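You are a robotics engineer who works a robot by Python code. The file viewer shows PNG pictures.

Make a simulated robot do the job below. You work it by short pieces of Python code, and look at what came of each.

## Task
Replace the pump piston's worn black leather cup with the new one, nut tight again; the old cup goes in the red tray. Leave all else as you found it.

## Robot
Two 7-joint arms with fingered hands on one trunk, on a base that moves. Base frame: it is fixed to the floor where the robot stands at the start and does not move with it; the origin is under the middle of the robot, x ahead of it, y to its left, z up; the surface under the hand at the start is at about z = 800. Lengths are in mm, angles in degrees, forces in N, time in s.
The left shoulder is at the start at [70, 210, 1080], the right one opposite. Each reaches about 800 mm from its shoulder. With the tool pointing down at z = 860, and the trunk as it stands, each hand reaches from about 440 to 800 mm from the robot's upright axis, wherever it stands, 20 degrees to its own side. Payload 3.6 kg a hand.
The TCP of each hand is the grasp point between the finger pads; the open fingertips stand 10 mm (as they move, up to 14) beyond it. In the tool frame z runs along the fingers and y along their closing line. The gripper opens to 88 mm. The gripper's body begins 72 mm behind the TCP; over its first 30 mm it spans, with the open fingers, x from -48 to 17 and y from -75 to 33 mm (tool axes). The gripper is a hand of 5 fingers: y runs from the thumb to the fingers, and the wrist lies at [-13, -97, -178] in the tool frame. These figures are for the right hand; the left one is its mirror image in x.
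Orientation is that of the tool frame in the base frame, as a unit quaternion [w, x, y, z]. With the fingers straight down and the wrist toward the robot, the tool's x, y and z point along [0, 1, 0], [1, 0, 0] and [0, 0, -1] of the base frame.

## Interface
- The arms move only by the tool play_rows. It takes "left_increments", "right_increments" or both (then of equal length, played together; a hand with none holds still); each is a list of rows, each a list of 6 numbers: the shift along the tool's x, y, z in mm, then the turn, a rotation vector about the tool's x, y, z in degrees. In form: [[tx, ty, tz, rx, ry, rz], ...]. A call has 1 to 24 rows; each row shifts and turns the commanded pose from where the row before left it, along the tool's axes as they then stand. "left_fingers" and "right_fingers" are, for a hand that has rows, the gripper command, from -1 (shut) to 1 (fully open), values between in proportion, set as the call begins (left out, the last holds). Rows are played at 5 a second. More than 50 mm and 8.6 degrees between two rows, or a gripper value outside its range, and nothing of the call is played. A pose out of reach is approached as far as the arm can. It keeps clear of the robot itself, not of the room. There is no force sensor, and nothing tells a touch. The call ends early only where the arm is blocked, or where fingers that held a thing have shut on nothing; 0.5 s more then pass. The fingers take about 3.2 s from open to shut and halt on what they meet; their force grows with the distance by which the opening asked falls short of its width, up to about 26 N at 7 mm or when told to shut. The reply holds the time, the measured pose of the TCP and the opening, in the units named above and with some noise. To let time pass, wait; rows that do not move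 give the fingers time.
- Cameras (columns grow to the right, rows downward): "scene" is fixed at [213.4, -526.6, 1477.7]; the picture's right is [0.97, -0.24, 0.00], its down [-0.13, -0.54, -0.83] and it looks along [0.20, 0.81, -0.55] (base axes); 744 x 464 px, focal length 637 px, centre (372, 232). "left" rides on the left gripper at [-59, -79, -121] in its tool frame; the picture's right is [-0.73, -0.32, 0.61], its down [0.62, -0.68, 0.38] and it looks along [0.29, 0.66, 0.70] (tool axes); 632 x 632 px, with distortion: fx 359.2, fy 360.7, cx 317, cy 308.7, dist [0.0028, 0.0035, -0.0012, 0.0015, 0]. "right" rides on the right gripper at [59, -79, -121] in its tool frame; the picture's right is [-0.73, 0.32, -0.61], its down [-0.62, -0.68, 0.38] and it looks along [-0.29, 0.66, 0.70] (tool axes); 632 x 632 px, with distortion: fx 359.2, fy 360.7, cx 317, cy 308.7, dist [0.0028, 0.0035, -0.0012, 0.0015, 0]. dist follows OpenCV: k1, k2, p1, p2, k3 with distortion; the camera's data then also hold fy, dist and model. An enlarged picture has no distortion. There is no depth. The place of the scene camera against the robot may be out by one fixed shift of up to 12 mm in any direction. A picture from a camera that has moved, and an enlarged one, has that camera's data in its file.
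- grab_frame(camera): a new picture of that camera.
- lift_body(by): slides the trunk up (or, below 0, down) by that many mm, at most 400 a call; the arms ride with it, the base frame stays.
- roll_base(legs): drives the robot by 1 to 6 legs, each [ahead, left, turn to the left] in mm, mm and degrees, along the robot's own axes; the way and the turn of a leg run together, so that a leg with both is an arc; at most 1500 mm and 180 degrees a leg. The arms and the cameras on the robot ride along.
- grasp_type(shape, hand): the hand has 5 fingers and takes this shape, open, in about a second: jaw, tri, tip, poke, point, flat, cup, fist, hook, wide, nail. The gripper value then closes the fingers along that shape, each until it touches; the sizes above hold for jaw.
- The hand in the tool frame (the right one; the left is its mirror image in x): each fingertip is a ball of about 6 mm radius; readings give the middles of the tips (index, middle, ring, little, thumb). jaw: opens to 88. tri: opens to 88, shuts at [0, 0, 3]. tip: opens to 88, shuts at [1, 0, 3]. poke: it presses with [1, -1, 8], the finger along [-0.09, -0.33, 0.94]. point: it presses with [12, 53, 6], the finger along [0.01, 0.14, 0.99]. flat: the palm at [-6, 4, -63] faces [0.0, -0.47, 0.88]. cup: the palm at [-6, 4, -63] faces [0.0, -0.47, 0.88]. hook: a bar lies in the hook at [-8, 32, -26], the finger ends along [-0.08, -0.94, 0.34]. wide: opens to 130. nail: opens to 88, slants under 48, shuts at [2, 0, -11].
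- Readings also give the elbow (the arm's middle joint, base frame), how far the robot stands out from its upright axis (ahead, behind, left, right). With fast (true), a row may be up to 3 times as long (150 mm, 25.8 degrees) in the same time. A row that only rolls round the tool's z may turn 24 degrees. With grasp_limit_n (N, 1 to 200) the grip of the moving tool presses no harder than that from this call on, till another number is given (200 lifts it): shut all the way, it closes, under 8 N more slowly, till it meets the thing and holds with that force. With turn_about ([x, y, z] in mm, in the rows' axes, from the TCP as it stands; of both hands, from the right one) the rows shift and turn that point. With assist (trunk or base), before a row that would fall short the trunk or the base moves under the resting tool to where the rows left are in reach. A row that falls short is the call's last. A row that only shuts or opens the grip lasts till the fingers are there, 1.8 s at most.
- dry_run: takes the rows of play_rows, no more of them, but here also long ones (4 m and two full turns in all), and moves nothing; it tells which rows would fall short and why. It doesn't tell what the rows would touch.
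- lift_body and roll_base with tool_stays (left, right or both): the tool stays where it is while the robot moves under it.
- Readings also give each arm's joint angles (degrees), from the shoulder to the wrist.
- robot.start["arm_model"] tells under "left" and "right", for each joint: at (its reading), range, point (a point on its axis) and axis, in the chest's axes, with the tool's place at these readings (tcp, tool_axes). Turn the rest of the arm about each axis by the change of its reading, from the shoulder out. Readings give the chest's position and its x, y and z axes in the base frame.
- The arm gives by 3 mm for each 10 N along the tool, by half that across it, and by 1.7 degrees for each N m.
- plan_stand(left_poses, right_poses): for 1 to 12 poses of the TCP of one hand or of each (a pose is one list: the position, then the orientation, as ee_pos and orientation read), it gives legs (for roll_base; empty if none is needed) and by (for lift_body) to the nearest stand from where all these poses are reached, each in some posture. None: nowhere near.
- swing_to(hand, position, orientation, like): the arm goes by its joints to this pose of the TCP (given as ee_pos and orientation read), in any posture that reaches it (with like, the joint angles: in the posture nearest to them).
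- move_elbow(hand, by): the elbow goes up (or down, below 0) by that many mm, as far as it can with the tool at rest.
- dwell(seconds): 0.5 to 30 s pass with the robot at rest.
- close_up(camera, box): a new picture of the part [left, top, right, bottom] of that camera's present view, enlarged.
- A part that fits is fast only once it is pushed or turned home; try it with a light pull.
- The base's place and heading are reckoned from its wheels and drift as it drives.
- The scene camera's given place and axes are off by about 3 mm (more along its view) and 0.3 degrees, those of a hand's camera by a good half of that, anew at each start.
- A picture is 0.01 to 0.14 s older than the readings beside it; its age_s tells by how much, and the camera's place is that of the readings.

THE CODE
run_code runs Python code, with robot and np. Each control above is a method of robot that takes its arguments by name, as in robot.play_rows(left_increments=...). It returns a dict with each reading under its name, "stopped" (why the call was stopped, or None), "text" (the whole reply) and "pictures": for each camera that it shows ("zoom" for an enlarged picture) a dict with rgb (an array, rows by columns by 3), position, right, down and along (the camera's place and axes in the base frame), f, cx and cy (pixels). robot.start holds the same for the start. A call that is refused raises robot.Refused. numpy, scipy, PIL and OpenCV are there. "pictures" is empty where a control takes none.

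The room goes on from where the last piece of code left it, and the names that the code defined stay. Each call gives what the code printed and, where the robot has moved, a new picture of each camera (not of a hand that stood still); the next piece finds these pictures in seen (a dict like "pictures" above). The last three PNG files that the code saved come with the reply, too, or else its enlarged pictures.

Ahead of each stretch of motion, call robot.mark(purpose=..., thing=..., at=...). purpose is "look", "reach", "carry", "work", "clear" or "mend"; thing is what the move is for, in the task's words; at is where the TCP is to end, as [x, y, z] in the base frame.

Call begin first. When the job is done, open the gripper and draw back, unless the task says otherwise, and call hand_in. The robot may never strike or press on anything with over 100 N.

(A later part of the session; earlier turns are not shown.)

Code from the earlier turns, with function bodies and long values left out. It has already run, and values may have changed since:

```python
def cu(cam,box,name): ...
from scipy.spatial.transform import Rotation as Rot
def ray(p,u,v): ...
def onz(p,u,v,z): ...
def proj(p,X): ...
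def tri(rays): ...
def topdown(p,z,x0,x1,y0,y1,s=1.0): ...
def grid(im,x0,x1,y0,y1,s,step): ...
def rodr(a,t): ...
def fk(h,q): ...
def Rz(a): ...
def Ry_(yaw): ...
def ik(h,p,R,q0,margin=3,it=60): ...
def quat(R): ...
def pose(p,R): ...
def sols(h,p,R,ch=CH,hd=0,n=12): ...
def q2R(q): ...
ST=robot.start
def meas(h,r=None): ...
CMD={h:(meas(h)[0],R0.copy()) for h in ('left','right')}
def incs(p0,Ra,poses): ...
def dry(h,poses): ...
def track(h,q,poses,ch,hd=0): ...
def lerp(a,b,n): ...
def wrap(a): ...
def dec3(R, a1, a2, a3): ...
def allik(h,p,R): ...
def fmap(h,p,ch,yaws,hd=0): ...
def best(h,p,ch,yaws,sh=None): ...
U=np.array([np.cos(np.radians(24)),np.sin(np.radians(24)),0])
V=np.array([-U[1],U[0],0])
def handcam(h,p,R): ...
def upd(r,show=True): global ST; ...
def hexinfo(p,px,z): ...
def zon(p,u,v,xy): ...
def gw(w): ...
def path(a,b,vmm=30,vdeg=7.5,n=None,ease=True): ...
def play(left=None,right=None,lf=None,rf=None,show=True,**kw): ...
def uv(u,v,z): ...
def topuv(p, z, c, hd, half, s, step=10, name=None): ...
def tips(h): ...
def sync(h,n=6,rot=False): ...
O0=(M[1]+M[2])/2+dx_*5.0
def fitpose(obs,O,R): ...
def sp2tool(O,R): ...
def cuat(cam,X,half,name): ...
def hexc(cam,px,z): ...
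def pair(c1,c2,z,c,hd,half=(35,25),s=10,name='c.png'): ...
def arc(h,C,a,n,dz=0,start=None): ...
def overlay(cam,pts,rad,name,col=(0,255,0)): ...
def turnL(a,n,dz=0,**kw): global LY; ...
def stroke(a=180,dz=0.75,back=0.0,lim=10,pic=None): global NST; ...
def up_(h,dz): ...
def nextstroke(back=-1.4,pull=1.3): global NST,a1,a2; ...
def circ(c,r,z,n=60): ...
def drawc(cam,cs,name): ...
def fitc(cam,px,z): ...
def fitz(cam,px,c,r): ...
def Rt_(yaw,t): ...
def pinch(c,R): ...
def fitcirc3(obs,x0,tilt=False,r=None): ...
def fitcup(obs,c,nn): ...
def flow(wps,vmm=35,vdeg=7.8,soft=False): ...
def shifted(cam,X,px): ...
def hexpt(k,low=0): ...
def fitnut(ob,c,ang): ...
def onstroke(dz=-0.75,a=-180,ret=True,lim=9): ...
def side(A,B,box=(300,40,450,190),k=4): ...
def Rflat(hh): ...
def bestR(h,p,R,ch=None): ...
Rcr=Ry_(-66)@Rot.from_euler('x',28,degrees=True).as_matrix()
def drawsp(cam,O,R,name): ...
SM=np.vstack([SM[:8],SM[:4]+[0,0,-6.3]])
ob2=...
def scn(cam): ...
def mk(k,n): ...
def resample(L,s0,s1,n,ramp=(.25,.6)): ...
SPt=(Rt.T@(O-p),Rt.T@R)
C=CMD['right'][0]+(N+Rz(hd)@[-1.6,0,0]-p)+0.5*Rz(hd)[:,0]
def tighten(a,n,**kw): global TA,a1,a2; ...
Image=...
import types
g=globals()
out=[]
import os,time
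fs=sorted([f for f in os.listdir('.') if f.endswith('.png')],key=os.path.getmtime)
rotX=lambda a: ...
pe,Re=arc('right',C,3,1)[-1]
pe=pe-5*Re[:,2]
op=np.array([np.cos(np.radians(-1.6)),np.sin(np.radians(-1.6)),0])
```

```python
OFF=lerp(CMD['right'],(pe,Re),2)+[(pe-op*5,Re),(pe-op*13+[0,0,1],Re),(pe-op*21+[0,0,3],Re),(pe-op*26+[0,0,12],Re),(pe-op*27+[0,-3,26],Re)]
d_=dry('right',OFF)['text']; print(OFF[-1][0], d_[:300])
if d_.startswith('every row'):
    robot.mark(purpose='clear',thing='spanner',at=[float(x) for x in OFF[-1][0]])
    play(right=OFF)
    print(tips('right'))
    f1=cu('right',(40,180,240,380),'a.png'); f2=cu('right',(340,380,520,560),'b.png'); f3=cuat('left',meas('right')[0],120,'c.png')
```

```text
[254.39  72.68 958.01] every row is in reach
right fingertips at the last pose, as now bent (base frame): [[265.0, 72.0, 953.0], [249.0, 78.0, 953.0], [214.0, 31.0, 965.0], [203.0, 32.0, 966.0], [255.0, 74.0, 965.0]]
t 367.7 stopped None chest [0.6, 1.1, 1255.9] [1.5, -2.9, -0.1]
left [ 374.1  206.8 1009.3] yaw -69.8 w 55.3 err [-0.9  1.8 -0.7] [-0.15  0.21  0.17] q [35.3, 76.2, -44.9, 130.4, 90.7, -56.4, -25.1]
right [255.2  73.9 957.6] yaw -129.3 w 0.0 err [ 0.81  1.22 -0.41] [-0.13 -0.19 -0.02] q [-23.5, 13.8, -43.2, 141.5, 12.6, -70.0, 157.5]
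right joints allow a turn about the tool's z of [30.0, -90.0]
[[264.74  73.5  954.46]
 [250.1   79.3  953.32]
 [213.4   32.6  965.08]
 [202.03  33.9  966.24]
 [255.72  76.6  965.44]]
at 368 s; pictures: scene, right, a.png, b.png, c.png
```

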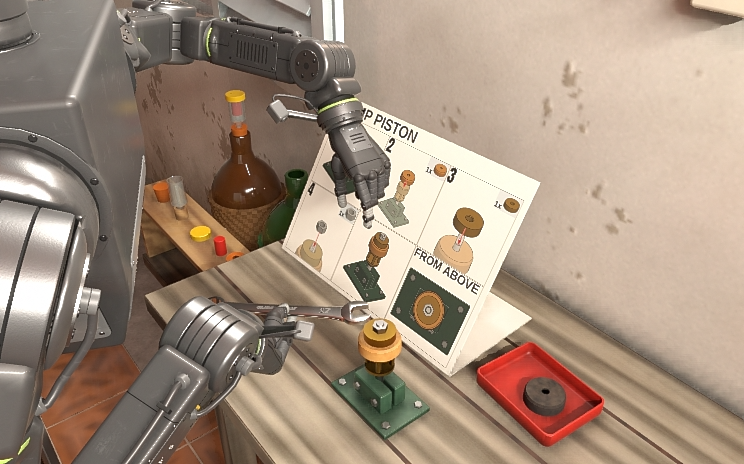

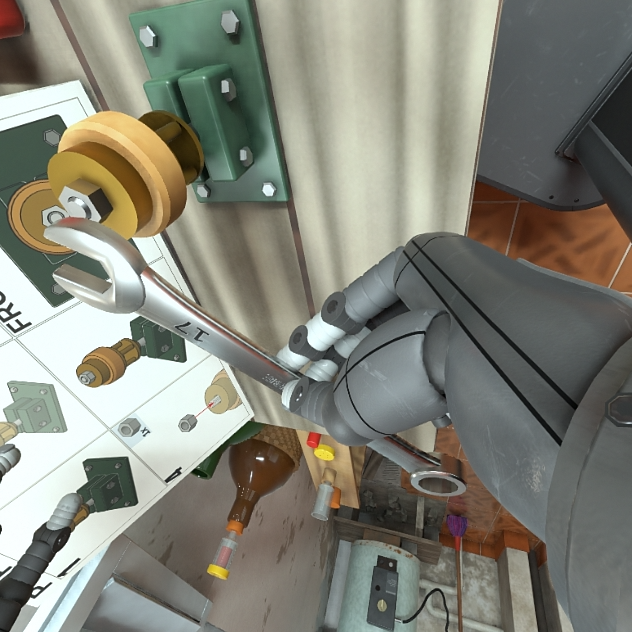

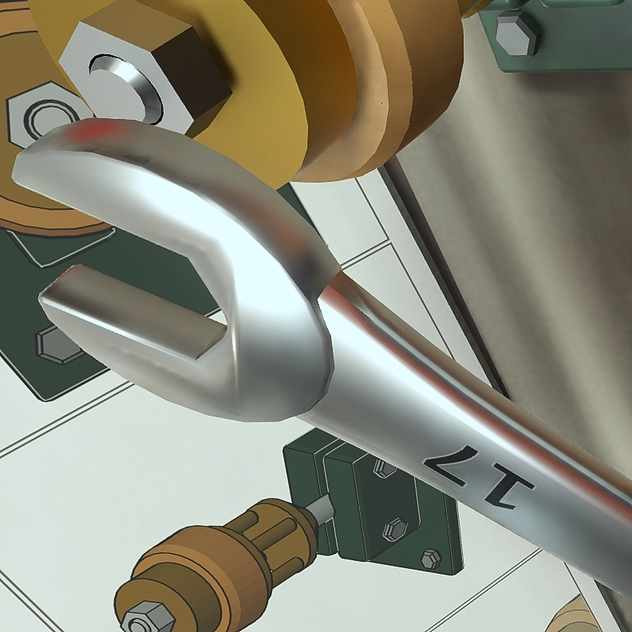

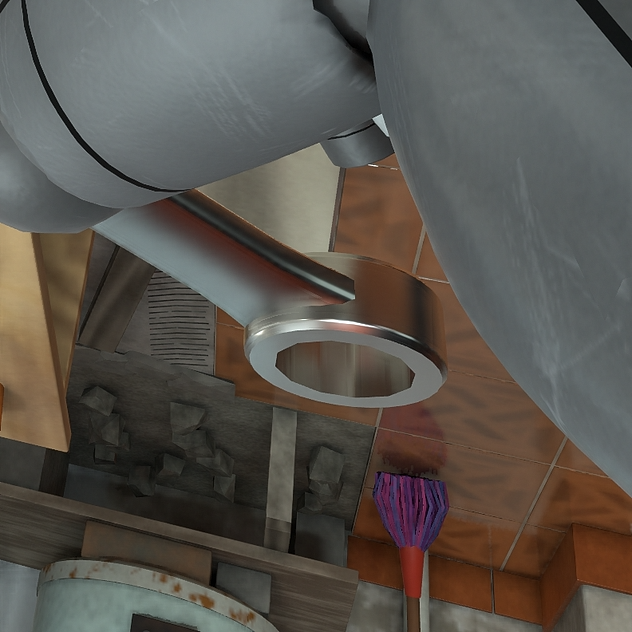

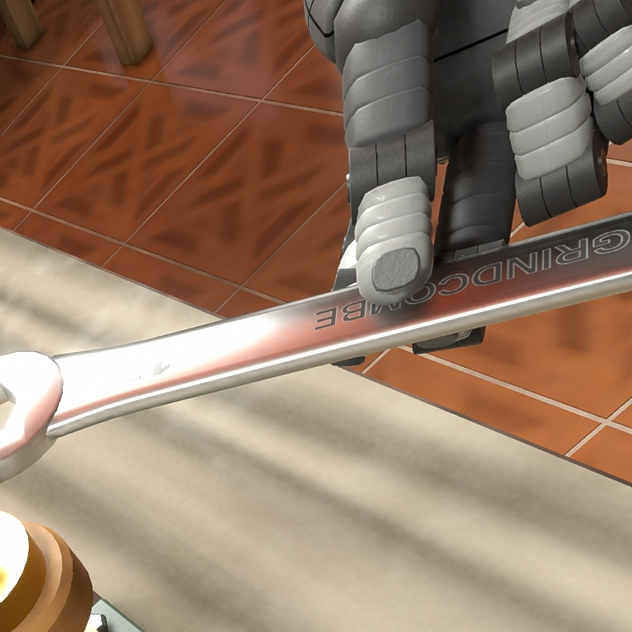

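```python
print(SM); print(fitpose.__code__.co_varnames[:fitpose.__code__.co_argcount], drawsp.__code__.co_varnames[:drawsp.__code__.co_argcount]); print([(type(o_[0]),)+tuple(o_[1:]) if isinstance(o_[0],dict) else [type(x_) if isinstance(x_,dict) else x_ for x_ in o_] for o_ in ob2])
print(SPt)
pm,Rm=meas('right')
Osp=pm+Rm@SPt[0]
g1=cuat('left',Osp+[8,-8,-8],90,'a.png'); g2=cuat('scene',Osp,45,'b.png'); g3=cuat('left',pm+Rm@np.array([-100,0,0]),90,'c.png')
```

```text
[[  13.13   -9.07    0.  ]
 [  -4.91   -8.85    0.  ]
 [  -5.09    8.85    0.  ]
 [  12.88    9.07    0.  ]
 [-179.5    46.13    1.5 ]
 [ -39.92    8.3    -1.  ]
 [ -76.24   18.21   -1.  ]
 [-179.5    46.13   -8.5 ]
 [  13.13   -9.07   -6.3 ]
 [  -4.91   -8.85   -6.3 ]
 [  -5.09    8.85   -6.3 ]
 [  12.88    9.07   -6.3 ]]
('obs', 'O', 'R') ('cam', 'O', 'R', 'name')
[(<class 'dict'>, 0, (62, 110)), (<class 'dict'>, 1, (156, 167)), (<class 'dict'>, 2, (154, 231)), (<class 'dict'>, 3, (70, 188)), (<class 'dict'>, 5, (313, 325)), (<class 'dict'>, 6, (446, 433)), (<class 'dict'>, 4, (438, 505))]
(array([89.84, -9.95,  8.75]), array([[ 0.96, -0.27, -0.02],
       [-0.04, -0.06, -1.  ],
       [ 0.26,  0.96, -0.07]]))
at 368 s; pictures: a.png, b.png, c.png
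```

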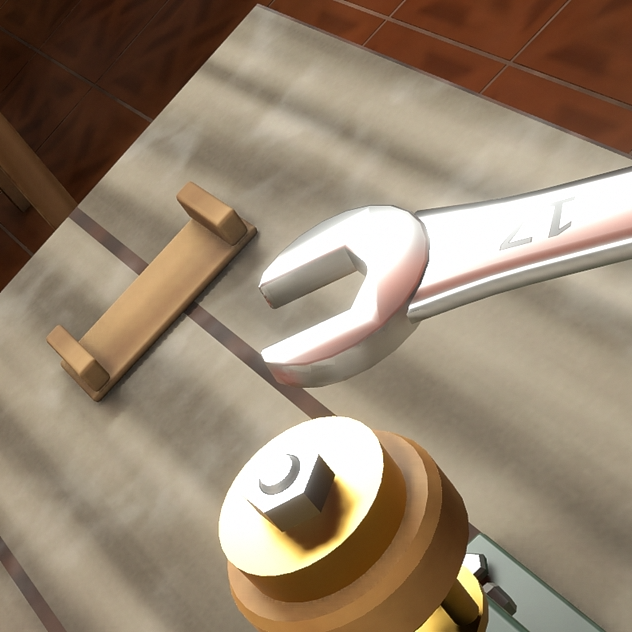

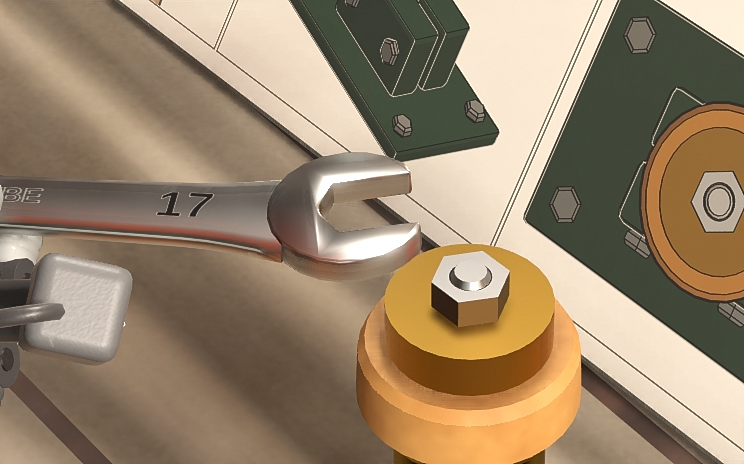

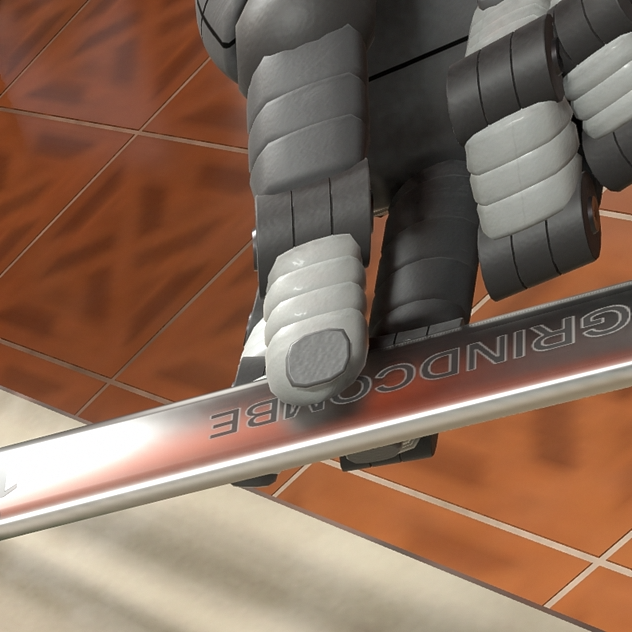

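```python
ob3=[(f1,0,(12,178)),(f1,1,(187,248)),(f1,2,(197,360)),(f1,3,(42,303)),(f2,4,(345,368)),
     (g1,0,(258,287)),(g1,1,(345,246)),(g1,2,(352,313)),(g1,3,(262,352))]
for obs_ in (ob3[:5],ob3):
    res=fitpose(obs_,Osp,Rm@SPt[1])
    Of,Rf=res[0],res[1]
    Ot=Rm.T@(Of-pm); Rtt=Rm.T@Rf; Hh=Rtt@Rz(-15)
    print(Ot,'\n',Hh, res[2:] )
    print('handle mid in tool',Ot+Hh@np.array([-90,0,-3.15]),'ring',Ot+Rtt@SM[4])
# nut angle from the right close-up
hp=[(60,65),(77,12),(143,12),(192,118)]
for px_ in [(60,66),(76,13),(140,38),(192,118)]:
    print(onz(f1,px_,935.6))
for px_ in [(443,255),(490,251),(511,270),(498,299),(458,302),(431,282)]:
    print('s',onz(g2,px_,935.6))
h1=cu('left',(295,120,375,200),'a.png')
topuv.__code__.co_varnames[:topuv.__code__.co_argcount]
```

```text
[ 90.1  -12.65  12.19] 
 [[ 1.   -0.05 -0.07]
 [-0.08 -0.14 -0.99]
 [ 0.04  0.99 -0.14]] (np.float64(0.42465543462157734),)
handle mid in tool [ 0.67 -2.63  8.69] ring [-94.49   0.38   1.95]
[ 89.94 -13.58  10.7 ] 
 [[ 1.   -0.05 -0.08]
 [-0.08 -0.12 -0.99]
 [ 0.04  0.99 -0.12]] (np.float64(0.7102734656015612),)
handle mid in tool [ 0.55 -3.03  7.89] ring [-94.66   0.47   2.04]
Traceback (most recent call last):
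  File "code130", line 12, in <module>
    print(onz(f1,px_,935.6))
          ~~~^^^^^^^^^^^^^^
TypeError: onz() missing 1 required positional argument: 'z'
at 368 s; pictures: none, as the robot has not moved
```

```python
SPt2=(Ot,Rtt)
pts_=np.array([onz(g2,*px_,935.6) for px_ in [(443,255),(490,251),(511,270),(498,299),(458,302),(431,282)]])
c_=pts_.mean(0); print(c_, [round(float(np.degrees(np.arctan2(*(q_-c_)[[1,0]]))+30)%60-30,1) for q_ in pts_])
h1=cu('left',(295,120,375,200),'a.png')
h2=cuat('scene',np.array([372,51,915.]),40,'b.png')
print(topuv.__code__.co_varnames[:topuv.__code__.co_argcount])
```

```text
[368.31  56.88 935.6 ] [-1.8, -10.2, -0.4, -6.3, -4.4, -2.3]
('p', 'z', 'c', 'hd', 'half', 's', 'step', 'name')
at 368 s; pictures: a.png, b.png
```

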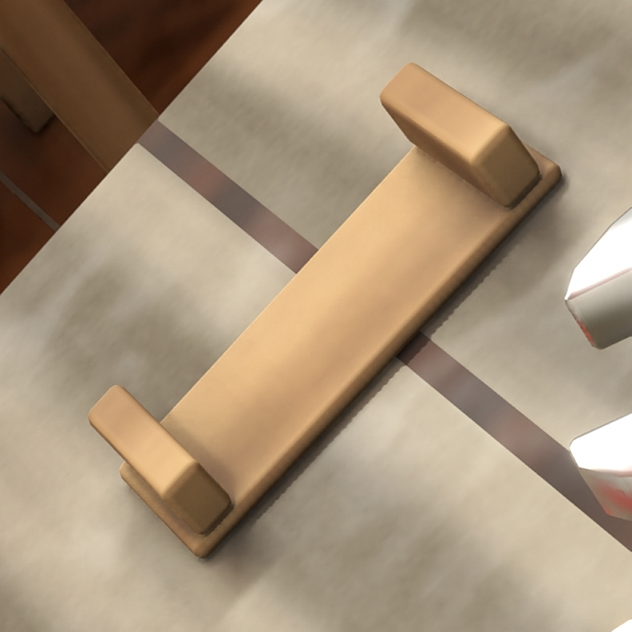

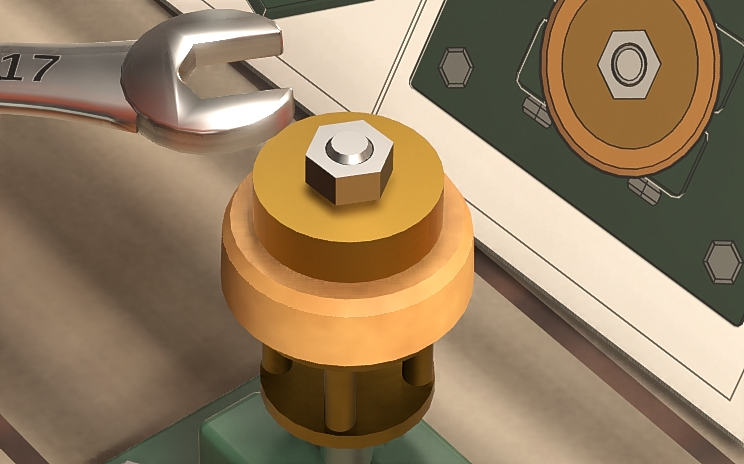

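```python
for px_ in [(412,62),(380,96),(474,160),(507,125),(118,384),(88,420),(163,498),(197,462)]:
    X_=onz(h1,*px_,818.); print(round(float(X_@U),1),round(float(X_@V),1),end=' | ')
Hh=SPt2[1]@Rz(-14.4)
midT=SPt2[0]+Hh@np.array([-90,0,-3.15])
def spPose(mid,heading,roll):
    Rw=Rz(heading)@rotX(-roll)     # handle frame in base: +y edge lowered
    Rtool=Rw@Hh.T
    return (np.array(mid,float)-Rtool@midT,Rtool)
PUT=spPose(uv(335.4,-400.5,824.0),24,35)
PRE=spPose(uv(335.4,-400.5,850.0),24,35)
print(PUT, 'tilt',np.degrees(np.arccos(-PUT[1][2,2])))
Hw=CMD['right'][1]@Hh; print('now heading',np.degrees(np.arctan2(Hw[1,0],Hw[0,0])),Hw[2])
wps=[CMD['right'],spPose([285,-20,978],-8,10),spPose([400,-185,935],17,28),PRE]
CP=flow(wps,28,6,True)
print(len(CP),[np.round(p_[0]) for p_ in CP[::2]])
print(dry('right',CP[:24])['text'])
```

```text
288.4 -425.2 | 297.1 -425.4 | 296.5 -384.0 | 288.0 -384.0 | 372.4 -424.7 | 381.7 -423.8 | 381.1 -382.7 | 371.7 -382.6 | (array([ 471.11, -236.36,  826.49]), array([[ 0.95,  0.19, -0.26],
       [ 0.32, -0.64,  0.7 ],
       [-0.03, -0.74, -0.67]])) tilt 48.07101121017422
now heading -21.55534004334866 [0.06 0.05 1.  ]
19 [array([255.,  67., 960.]), array([263.,  33., 969.]), array([279., -17., 977.]), array([301., -65., 975.]), array([ 331., -113.,  967.]), array([ 366., -157.,  954.]), array([ 399., -191.,  938.]), array([ 431., -215.,  909.]), array([ 460., -232.,  869.]), array([ 471., -236.,  852.])]
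right hand would fall short: row 3, 4, 5, 6 (row 3: joint 4 at its end (1 is at the shoulder); short by 22.0 mm and 4.0 degrees; another posture of the arm reaches the last pose; with assist the robot looks for a place from which the rows are in reach)
right fingertips at the last pose, as now bent (base frame): [[481.0, -232.0, 846.0], [466.0, -238.0, 846.0], [467.0, -278.0, 892.0], [458.0, -284.0, 895.0], [470.0, -229.0, 856.0]]
at 368 s; pictures: scene
```

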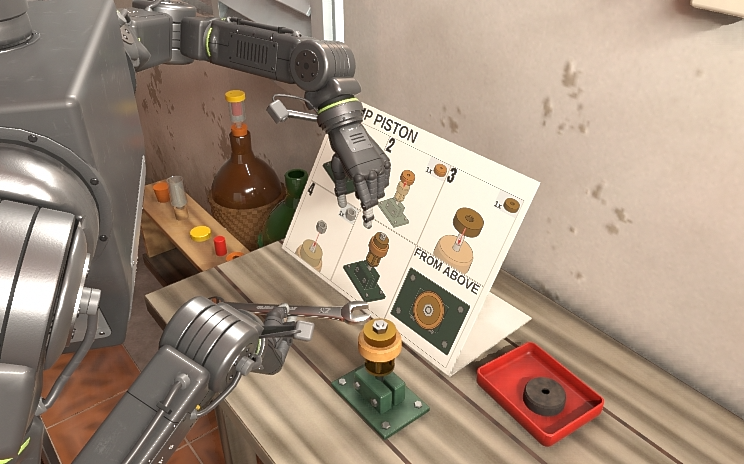

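```python
for wp in ([spPose([283,42,960],2,2),spPose([312,-35,960],21,10),spPose([405,-175,925],24,27)],
           [spPose([292,48,960],4,0),spPose([322,-30,958],24,6),spPose([410,-170,922],24,25)]):
    CP=flow([CMD['right']]+wp+[PRE],28,5,True)
    t_=dry('right',CP[:24])['text']
    print(len(CP),[np.round(p_[0]).tolist() for p_ in CP[::2]]); print(t_[:260])
    # clearance of the fingers and spanner to the piston
    body=[np.array(b_) for b_ in ([12,4,4],[16,16,-12],[18,28,-35],[18,20,-70],[-10,28,-35])]+[midT+Hh@np.array([s_,w_,0]) for s_ in (-100,-50,0,50,90,105) for w_ in (-18,18)]
    cl_=[]
    for p_,R_ in CP:
        for b_ in body:
            X_=p_+R_@b_; dr_=max(np.hypot(X_[0]-372,X_[1]-51)-28,0); dz_=max(X_[2]-939,0); cl_.append(np.hypot(dr_,dz_))
    print('min clearance',min(cl_))
    if t_.startswith('every'): break
```

```text
23 [[255.0, 72.0, 958.0], [262.0, 67.0, 958.0], [273.0, 51.0, 958.0], [285.0, 29.0, 958.0], [298.0, -4.0, 959.0], [315.0, -45.0, 959.0], [339.0, -89.0, 955.0], [370.0, -136.0, 944.0], [402.0, -177.0, 929.0], [433.0, -207.0, 904.0], [460.0, -229.0, 868.0], [471.0, -236.0, 852.0]]
every row is in reach
right fingertips at the last pose, as now bent (base frame): [[481.0, -232.0, 846.0], [466.0, -238.0, 846.0], [467.0, -279.0, 892.0], [458.0, -285.0, 895.0], [470.0, -230.0, 856.0]]
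min clearance 18.8353391455965
at 368 s; pictures: scene
```

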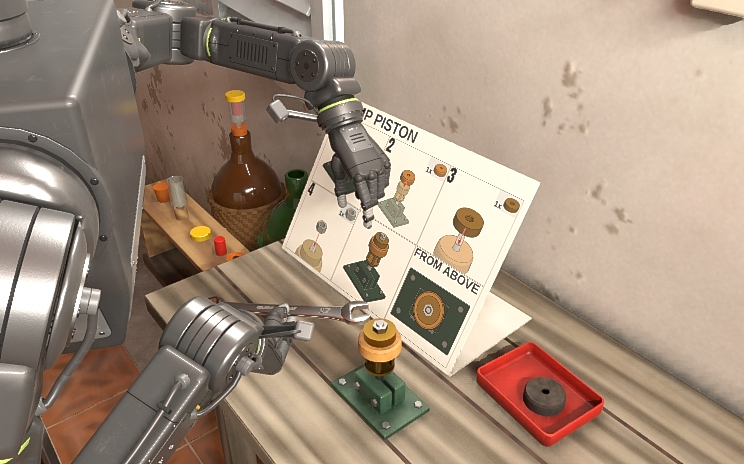

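```python
robot.mark(purpose='carry',thing='spanner',at=[float(x) for x in PUT[0]])
play(right=CP)
f1=cu('right',(40,180,240,380),'a.png'); f2=cu('right',(340,380,520,560),'b.png'); h1=cuat('left',uv(335,-402,835),125,'c.png')
```

```text
t 372.8 stopped None chest [1.9, 1.1, 1256.6] [1.5, -2.9, -0.1]
left [ 374.2  205.9 1010.4] yaw -69.8 w 55.3 err [-0.8  0.9  0.4] [-0.04  0.23  0.17] q [35.2, 76.6, -44.9, 130.7, 90.7, -56.1, -25.0]
right [ 471.8 -236.6  849.7] yaw -73.1 w 0.0 err [ 0.69 -0.24 -2.79] [-0.11 -0.11 -0.02] q [57.6, 52.9, -82.4, 86.3, 82.9, -69.4, 102.7]
right joints allow a turn about the tool's z of [50.0, -130.0]
at 373 s; pictures: scene, right, a.png, b.png, c.png
```

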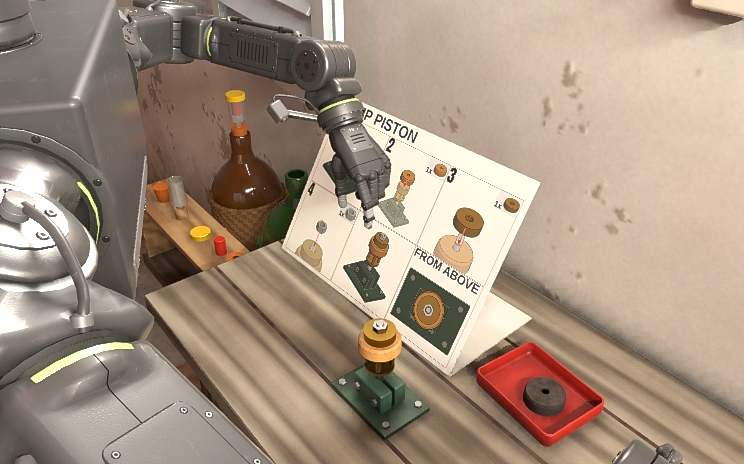

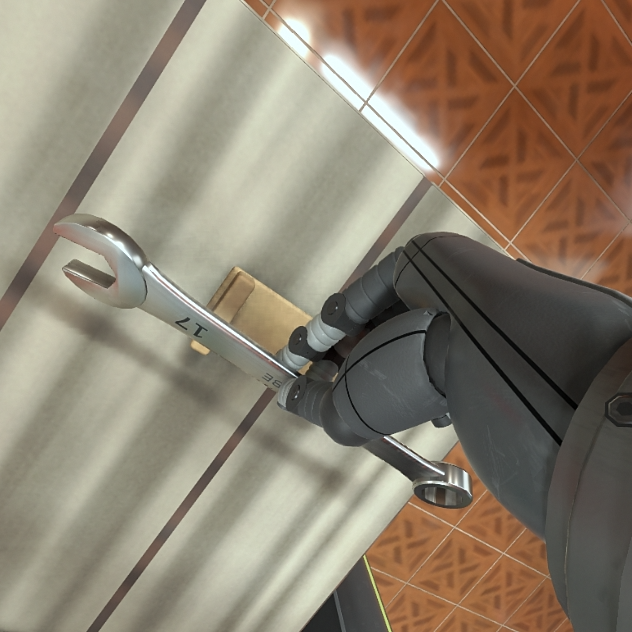

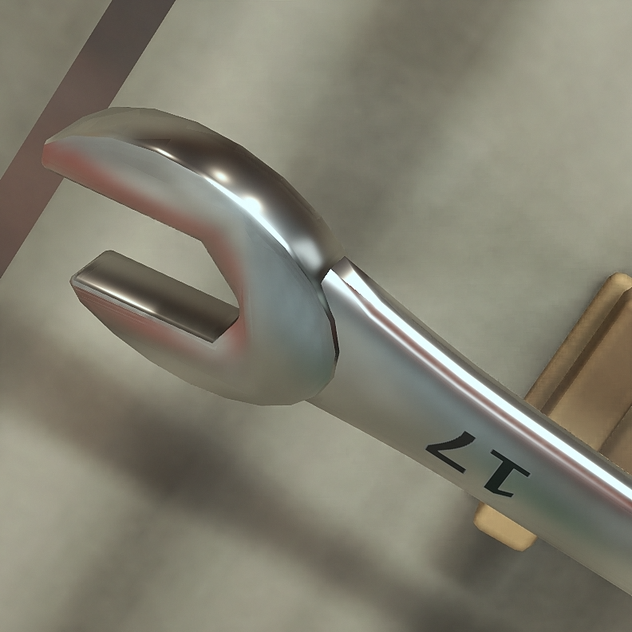

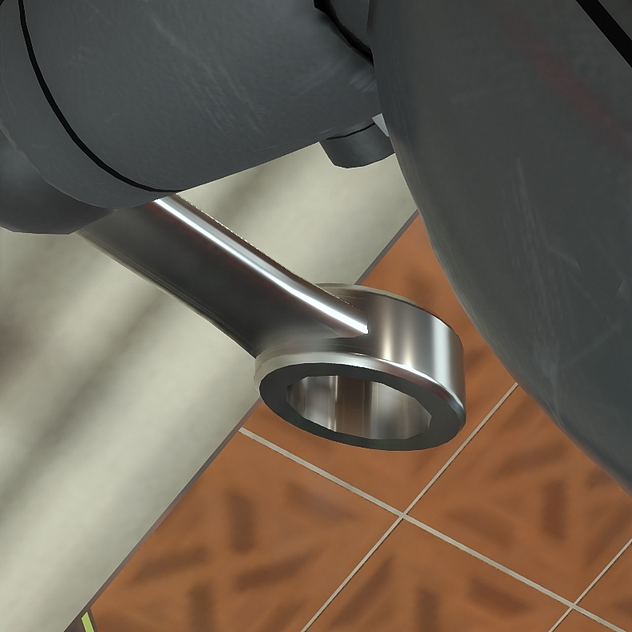

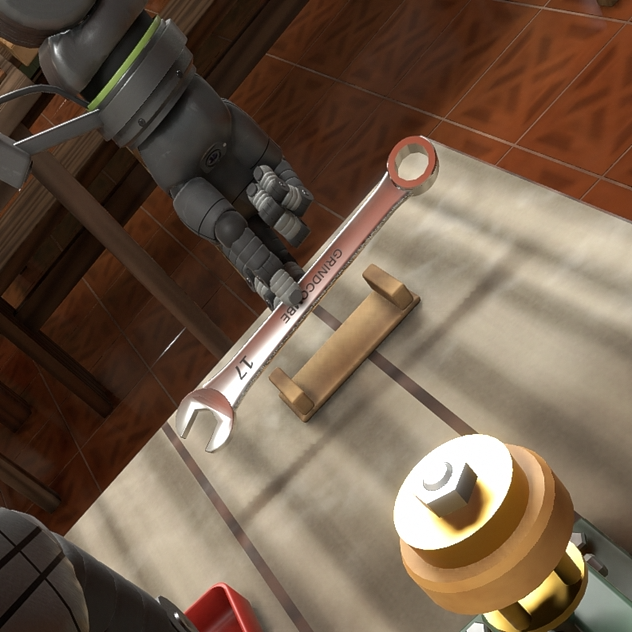

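```python
pm,Rm=meas('right')
ob4=[(f1,0,(43,167)),(f1,1,(203,240)),(f1,2,(212,342)),(f1,3,(73,283)),(f2,4,(359,405)),
     (h1,0,(182,436)),(h1,1,(195,407)),(h1,2,(219,420)),(h1,3,(208,450)),(h1,4,(412,161))]
for obs_ in (ob4[:5],ob4):
    res=fitpose(obs_,pm+Rm@SPt2[0],Rm@SPt2[1])
    Of,Rf=res[0],res[1]
    Ot=Rm.T@(Of-pm); Rtt=Rm.T@Rf; Hw=Rf@Rz(-14.4)
    mw=Of+Hw@np.array([-90,0,-3.15])
    print(res[2:],'mid uvz',mw@U,mw@V,mw[2],'heading',np.degrees(np.arctan2(Hw[1,0],Hw[0,0])),'pitch',np.degrees(np.arcsin(Hw[2,0])),'roll',np.degrees(np.arcsin(-Hw[2,1])),'mid tool',Rm.T@(mw-pm))
for px_ in [(474,523),(527,552)]:
    X_=onz(f1,*px_,818.); print('bar end',X_@U,X_@V)
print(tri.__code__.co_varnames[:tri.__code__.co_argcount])
print((np.array(ST['right_fingertips'])))
print(np.array(f1['position'])-pm, Rm@np.array([59,-79,-121]))
h2=cuat('left',pm,35,'a.png'); f3=cu('right',(230,320,350,440),'b.png')
```

```text
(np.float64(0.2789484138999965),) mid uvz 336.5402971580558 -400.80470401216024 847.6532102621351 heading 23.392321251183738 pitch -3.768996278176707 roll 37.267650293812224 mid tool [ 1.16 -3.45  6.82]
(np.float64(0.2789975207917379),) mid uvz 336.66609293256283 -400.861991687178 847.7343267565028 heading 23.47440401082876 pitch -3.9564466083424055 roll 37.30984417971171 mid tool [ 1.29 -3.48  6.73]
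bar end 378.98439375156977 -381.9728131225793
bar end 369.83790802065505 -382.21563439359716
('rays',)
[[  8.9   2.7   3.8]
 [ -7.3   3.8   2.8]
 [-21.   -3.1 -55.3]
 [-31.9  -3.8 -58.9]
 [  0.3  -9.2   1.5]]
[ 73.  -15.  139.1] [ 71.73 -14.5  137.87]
at 373 s; pictures: a.png, b.png
```

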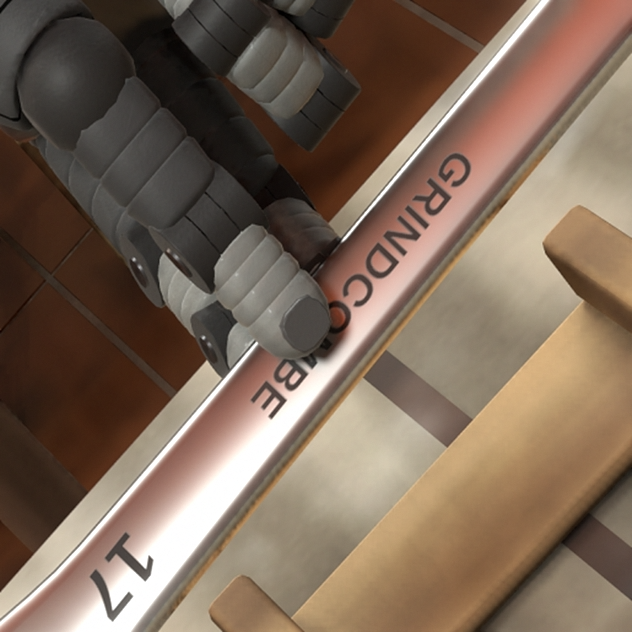

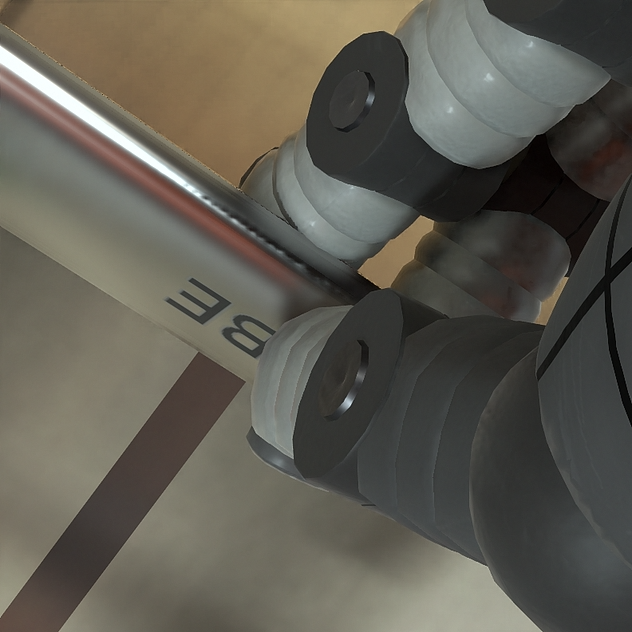

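```python
tgt=uv(335.0,-400.3,824.3)
Rd=(Rz(24)@rotX(-35))@Hw.T
pc_,Rc_=CMD['right']
PUT=(tgt+Rd@(pc_-mw),Rd@Rc_)
print(PUT[0],np.degrees(np.arccos(-PUT[1][2,2])))
def frac(a,b,f_,fr=None):
    fr=f_ if fr is None else fr
    rv=Rot.from_matrix(b[1]@a[1].T).as_rotvec()
    return (a[0]+(b[0]-a[0])*f_,Rot.from_rotvec(rv*fr).as_matrix()@a[1])
DN=[frac(CMD['right'],PUT,f_,fr) for f_,fr in ((0.25,0.35),(0.55,0.75),(0.78,1),(0.92,1),(1,1))]
robot.mark(purpose='carry',thing='spanner',at=[float(x) for x in PUT[0]])
play(right=DN)
f1=cu('right',(40,180,240,380),'a.png'); h2=cuat('left',uv(335,-402,820),55,'b.png'); h1=cuat('left',uv(335,-402,820),125,'c.png')
```

```text
[ 469.2  -236.82  828.6 ] 50.79986230767399
t 374.2 stopped None chest [1.9, 1.1, 1256.5] [1.5, -2.9, -0.1]
left [ 374.4  205.8 1010.4] yaw -69.8 w 55.3 err [-0.6  0.8  0.4] [-0.04  0.23  0.17] q [35.2, 76.5, -44.9, 130.7, 90.7, -56.1, -25.0]
right [ 471.8 -236.8  826.5] yaw -68.2 w 0.0 err [ 2.6   0.02 -2.1 ] [-0.13 -0.14  0.04] q [53.5, 53.0, -81.4, 83.9, 84.1, -62.7, 97.6]
right joints allow a turn about the tool's z of [50.0, -120.0]
at 374 s; pictures: scene, right, a.png, b.png, c.png
```

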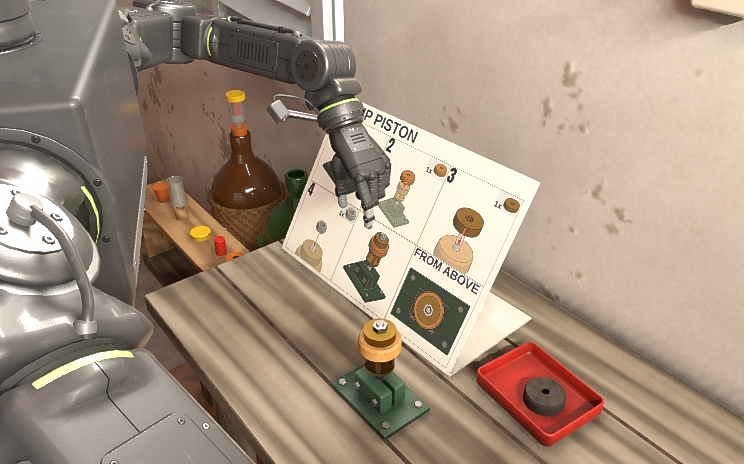

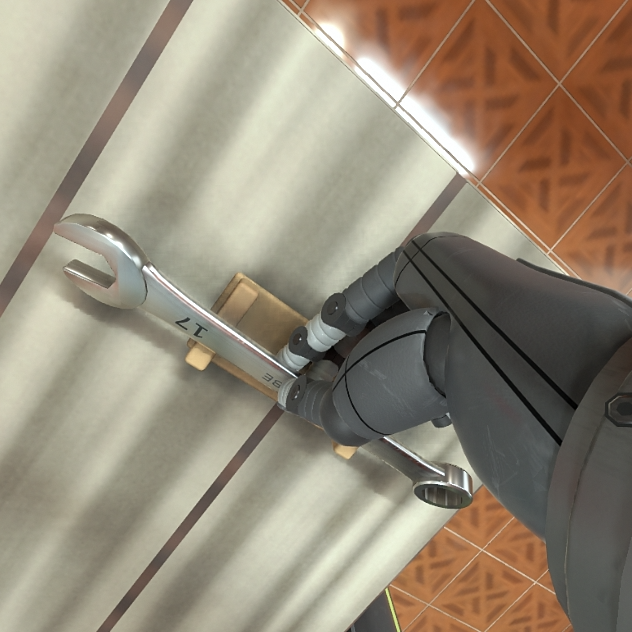

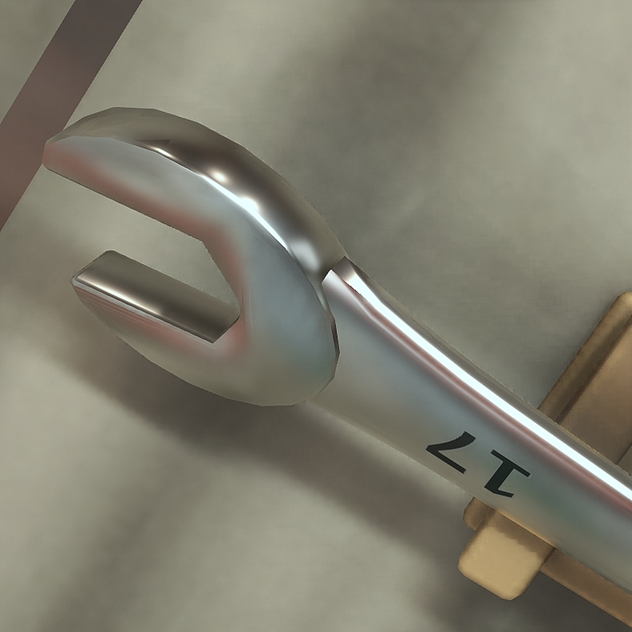

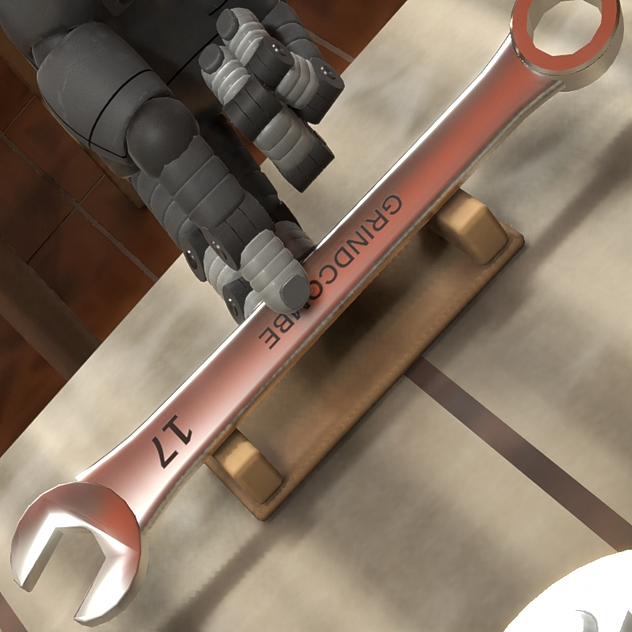

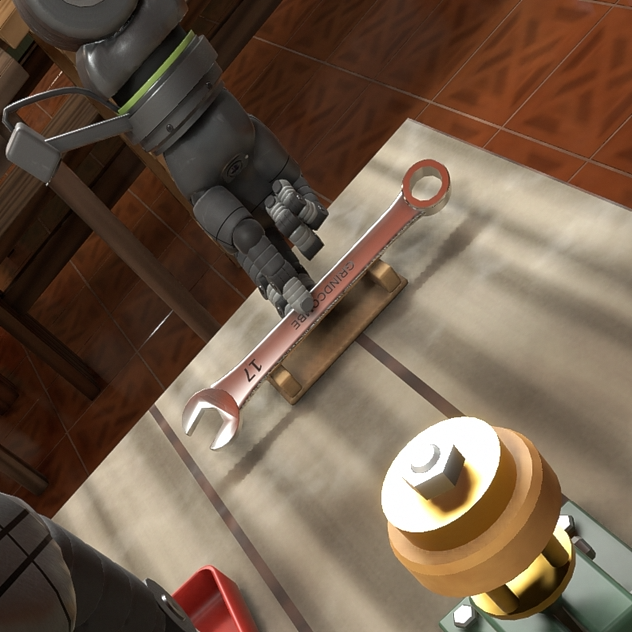

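```python
robot.mark(purpose='clear',thing='spanner',at=[float(x) for x in PUT[0]])
play(right=[PUT]*3,rf=gw(22))
print(ST['right_fingertips'],tips('right'))
f1=cu('right',(40,180,340,480),'a.png'); h2=cuat('left',uv(335,-402,820),65,'b.png')
```

```text
t 376.2 stopped None chest [1.5, 1.2, 1256.6] [1.5, -2.9, -0.1]
left [ 374.2  205.9 1010.4] yaw -69.8 w 55.3 err [-0.8  0.9  0.4] [-0.04  0.23  0.17] q [35.2, 76.5, -44.9, 130.7, 90.7, -56.2, -25.0]
right [ 470.5 -237.3  828.2] yaw -68.2 w 24.5 err [ 1.3  -0.48 -0.4 ] [-0.11 -0.24 -0.01] q [53.6, 53.0, -81.4, 83.9, 84.0, -62.8, 97.6]
right joints allow a turn about the tool's z of [50.0, -120.0]
[[6.7, 17.0, 2.7], [-7.4, 17.5, 3.0], [-21.1, -5.3, -45.8], [-29.4, -7.0, -51.6], [0.6, -17.9, 1.7]] [[ 480.21 -243.13  813.61]
 [ 466.96 -247.85  812.51]
 [ 460.   -274.89  860.57]
 [ 453.12 -280.89  865.26]
 [ 466.44 -225.29  840.96]]
at 376 s; pictures: scene, right, a.png, b.png
```

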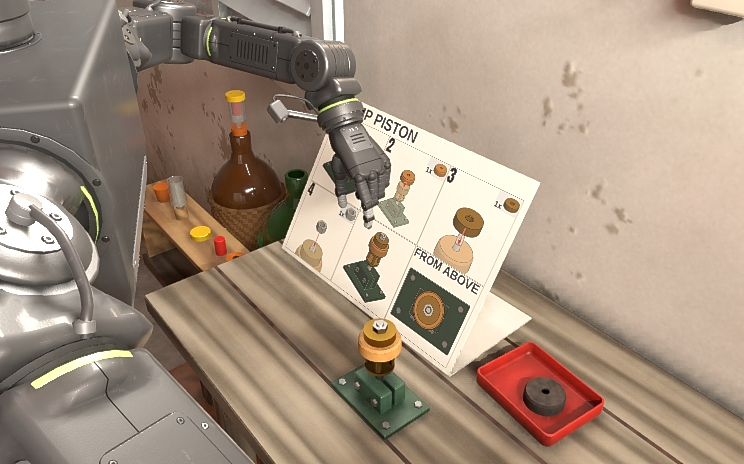

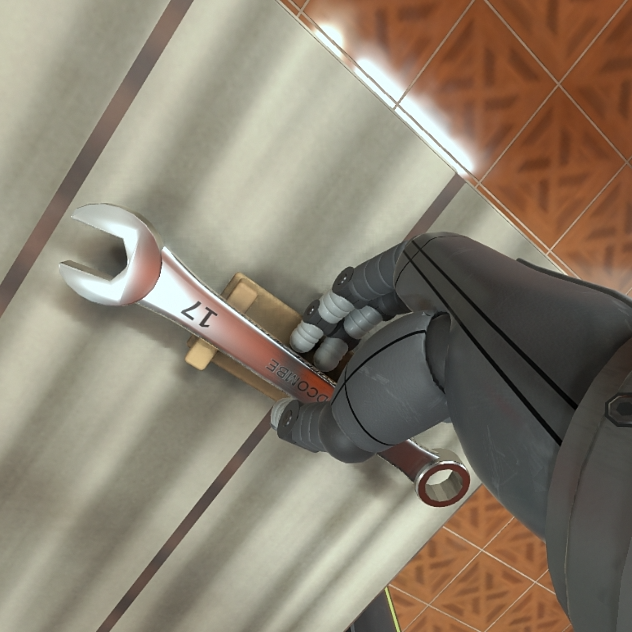

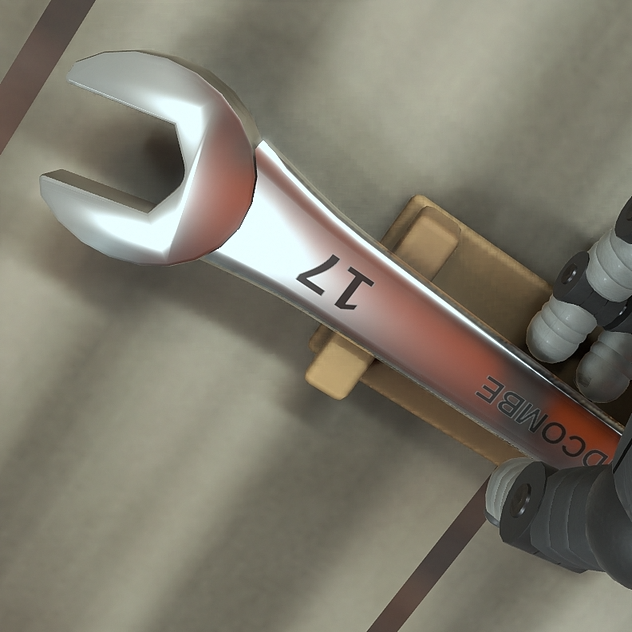

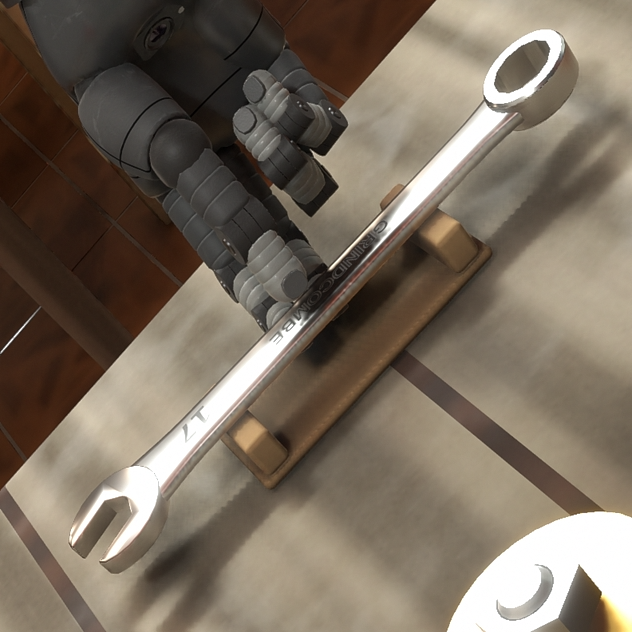

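```python
p_,R_=PUT
zup=np.array([0,0,1.])
A1=[(p_-V*6+zup*2,R_),(p_-V*16+zup*11,R_),(p_-V*28+zup*32,R_)]
Rend=R_@rotX(-20)
A2=flow([A1[-1],(p_-V*42+zup*95-U*10,R_@rotX(-10)),(p_-V*45+zup*165-U*25,Rend)],30,6,False)
pl_0,Rl_0=CMD['left']
B2=lerp(CMD['left'],(np.array([368.,255,1030]),Rl_0),len(A2))
t1_=dry('right',A1+A2)['text'];t2_=dry('left',B2)['text']; print(len(A2),t1_[:200],t2_[:200])
if t1_.startswith('every') and t2_.startswith('every'):
    robot.mark(purpose='clear',thing='spanner',at=[float(x) for x in A2[-1][0]])
    play(right=A1,show=False)
    play(right=A2,left=B2,rf=1,lf=1)
    h1=cuat('left',uv(335,-402,820),110,'a.png'); h2=cuat('scene',np.array([372,51,900.]),60,'b.png'); h3=cuat('scene',np.array([586,0,815.]),90,'c.png')
```

```text
6 every row is in reach
right fingertips at the last pose, as now bent (base frame): [[478.0, -298.0, 982.0], [465.0, -302.0, 981.0], [451.0, -313.0, 1035.0], [443.0, -318.0, 1040.0], [461.0, -272.0, 10 every row is in reach
left fingertips at the last pose, as now bent (base frame): [[378.0, 226.0, 1026.0], [373.0, 260.0, 1070.0], [385.0, 268.0, 1077.0], [393.0, 272.0, 1082.0], [356.0, 286.0, 1027.0
t 379.3 stopped None chest [2.2, 0.1, 1254.2] [1.5, -2.9, -0.1]
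left [ 367.7  254.8 1031.7] yaw -69.8 w 80.1 err [-0.3 -0.2  1.7] [-0.04  0.23  0.17] q [33.7, 87.9, -42.1, 128.8, 105.1, -53.3, -37.7]
right [ 467.3 -287.9  993.1] yaw -69.2 w 85.9 err [ 2.63  0.2  -0.5 ] [ 0.14 -0.21  0.22] q [89.4, 65.9, -99.9, 109.2, 79.5, -80.9, 115.3]
left joints allow a turn about the tool's z of [40.0, -40.0]
right joints allow a turn about the tool's z of [50.0, -80.0]
at 381 s; pictures: scene, right, left, a.png, b.png, c.png
```

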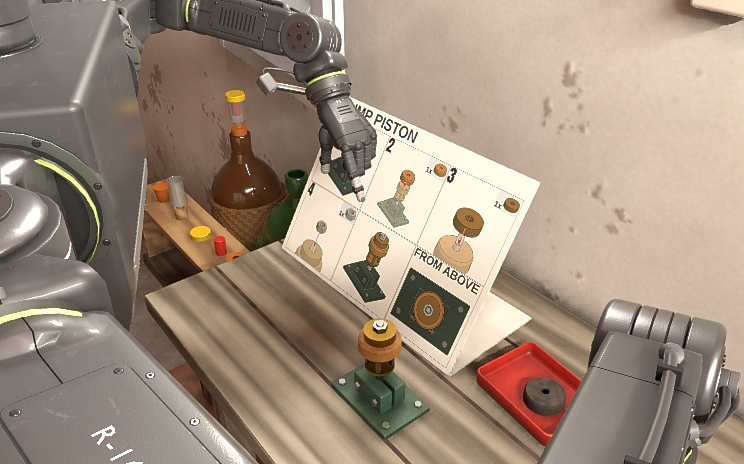

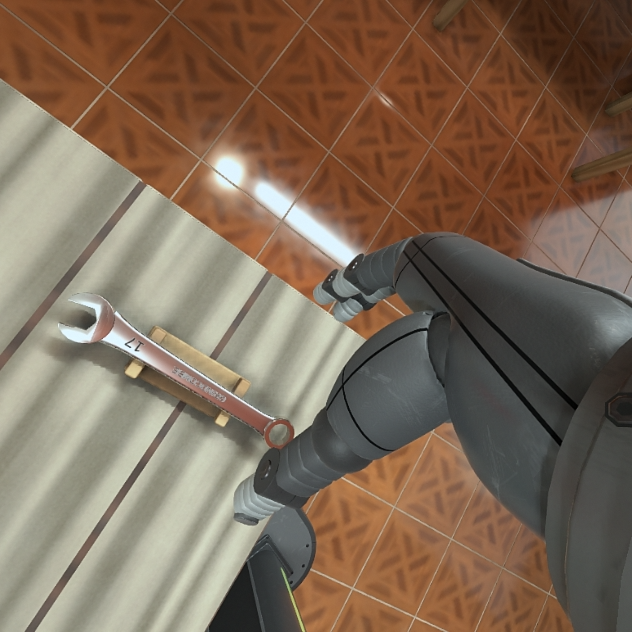

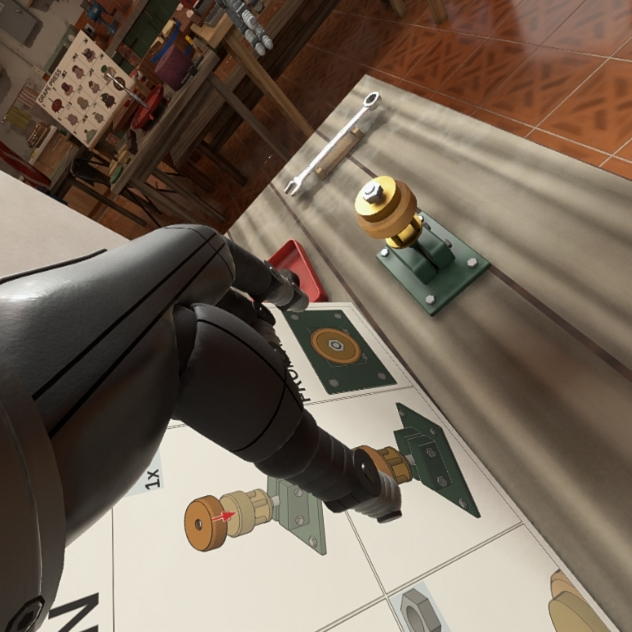

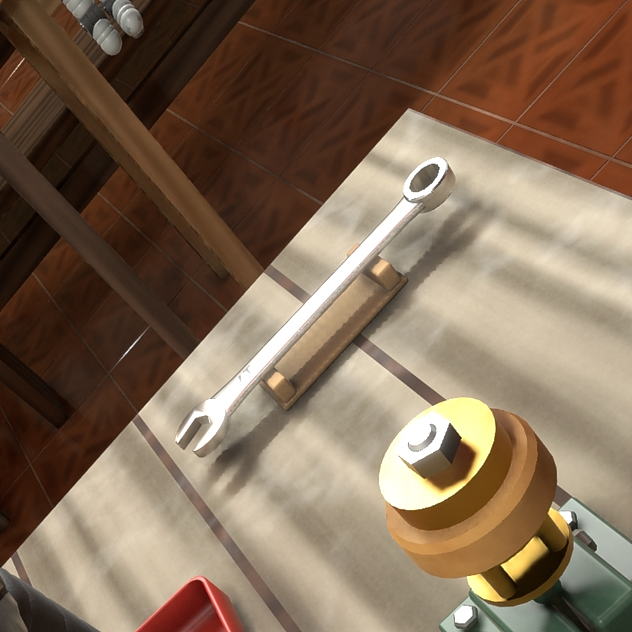

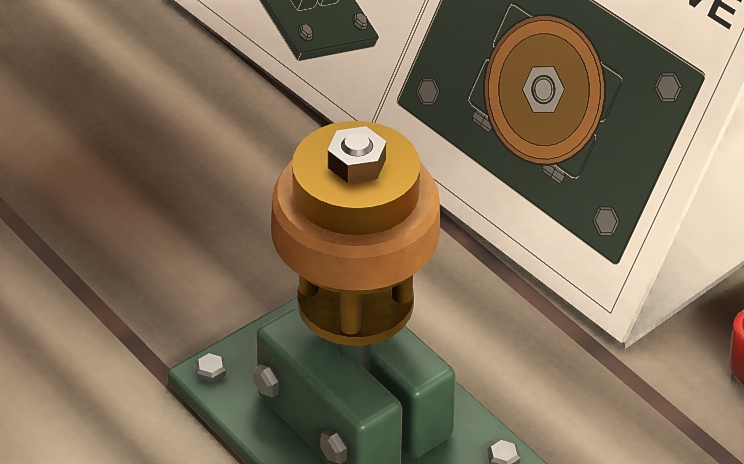

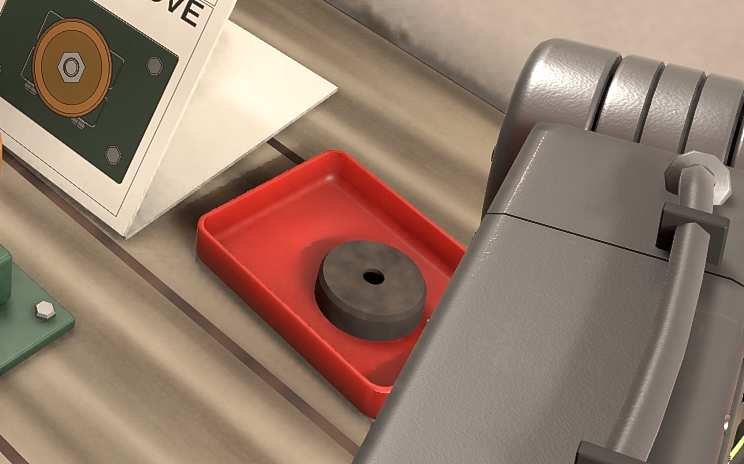

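```python
s0_=robot.start['pictures']['scene']['rgb']; s1_=seen['scene']['rgb']
Image.fromarray(np.vstack([s0_,s1_])).save('a.png')
cr_=seen['right']
ob5=[(cr_,0,(68,298)),(cr_,1,(94,309)),(cr_,2,(86,332)),(cr_,3,(58,325)),(cr_,4,(280,433))]
ringp=onz(cr_,280,433,826.); jc=(onz(cr_,94,309,825.)+onz(cr_,86,332,825.))/2
d_=jc-ringp; print('heading',np.degrees(np.arctan2(d_[1],d_[0])),'jaw',jc+5*np.array([np.cos(np.radians(39)),np.sin(np.radians(39)),0]),'was',O0)
z_=cu('scene',(280,130,540,330),'b.png')
```

```text
heading 23.739133339026857 jaw [ 553.46 -195.69  825.  ] was [ 552.05 -193.97  825.  ]
at 383 s; pictures: a.png, b.png
```

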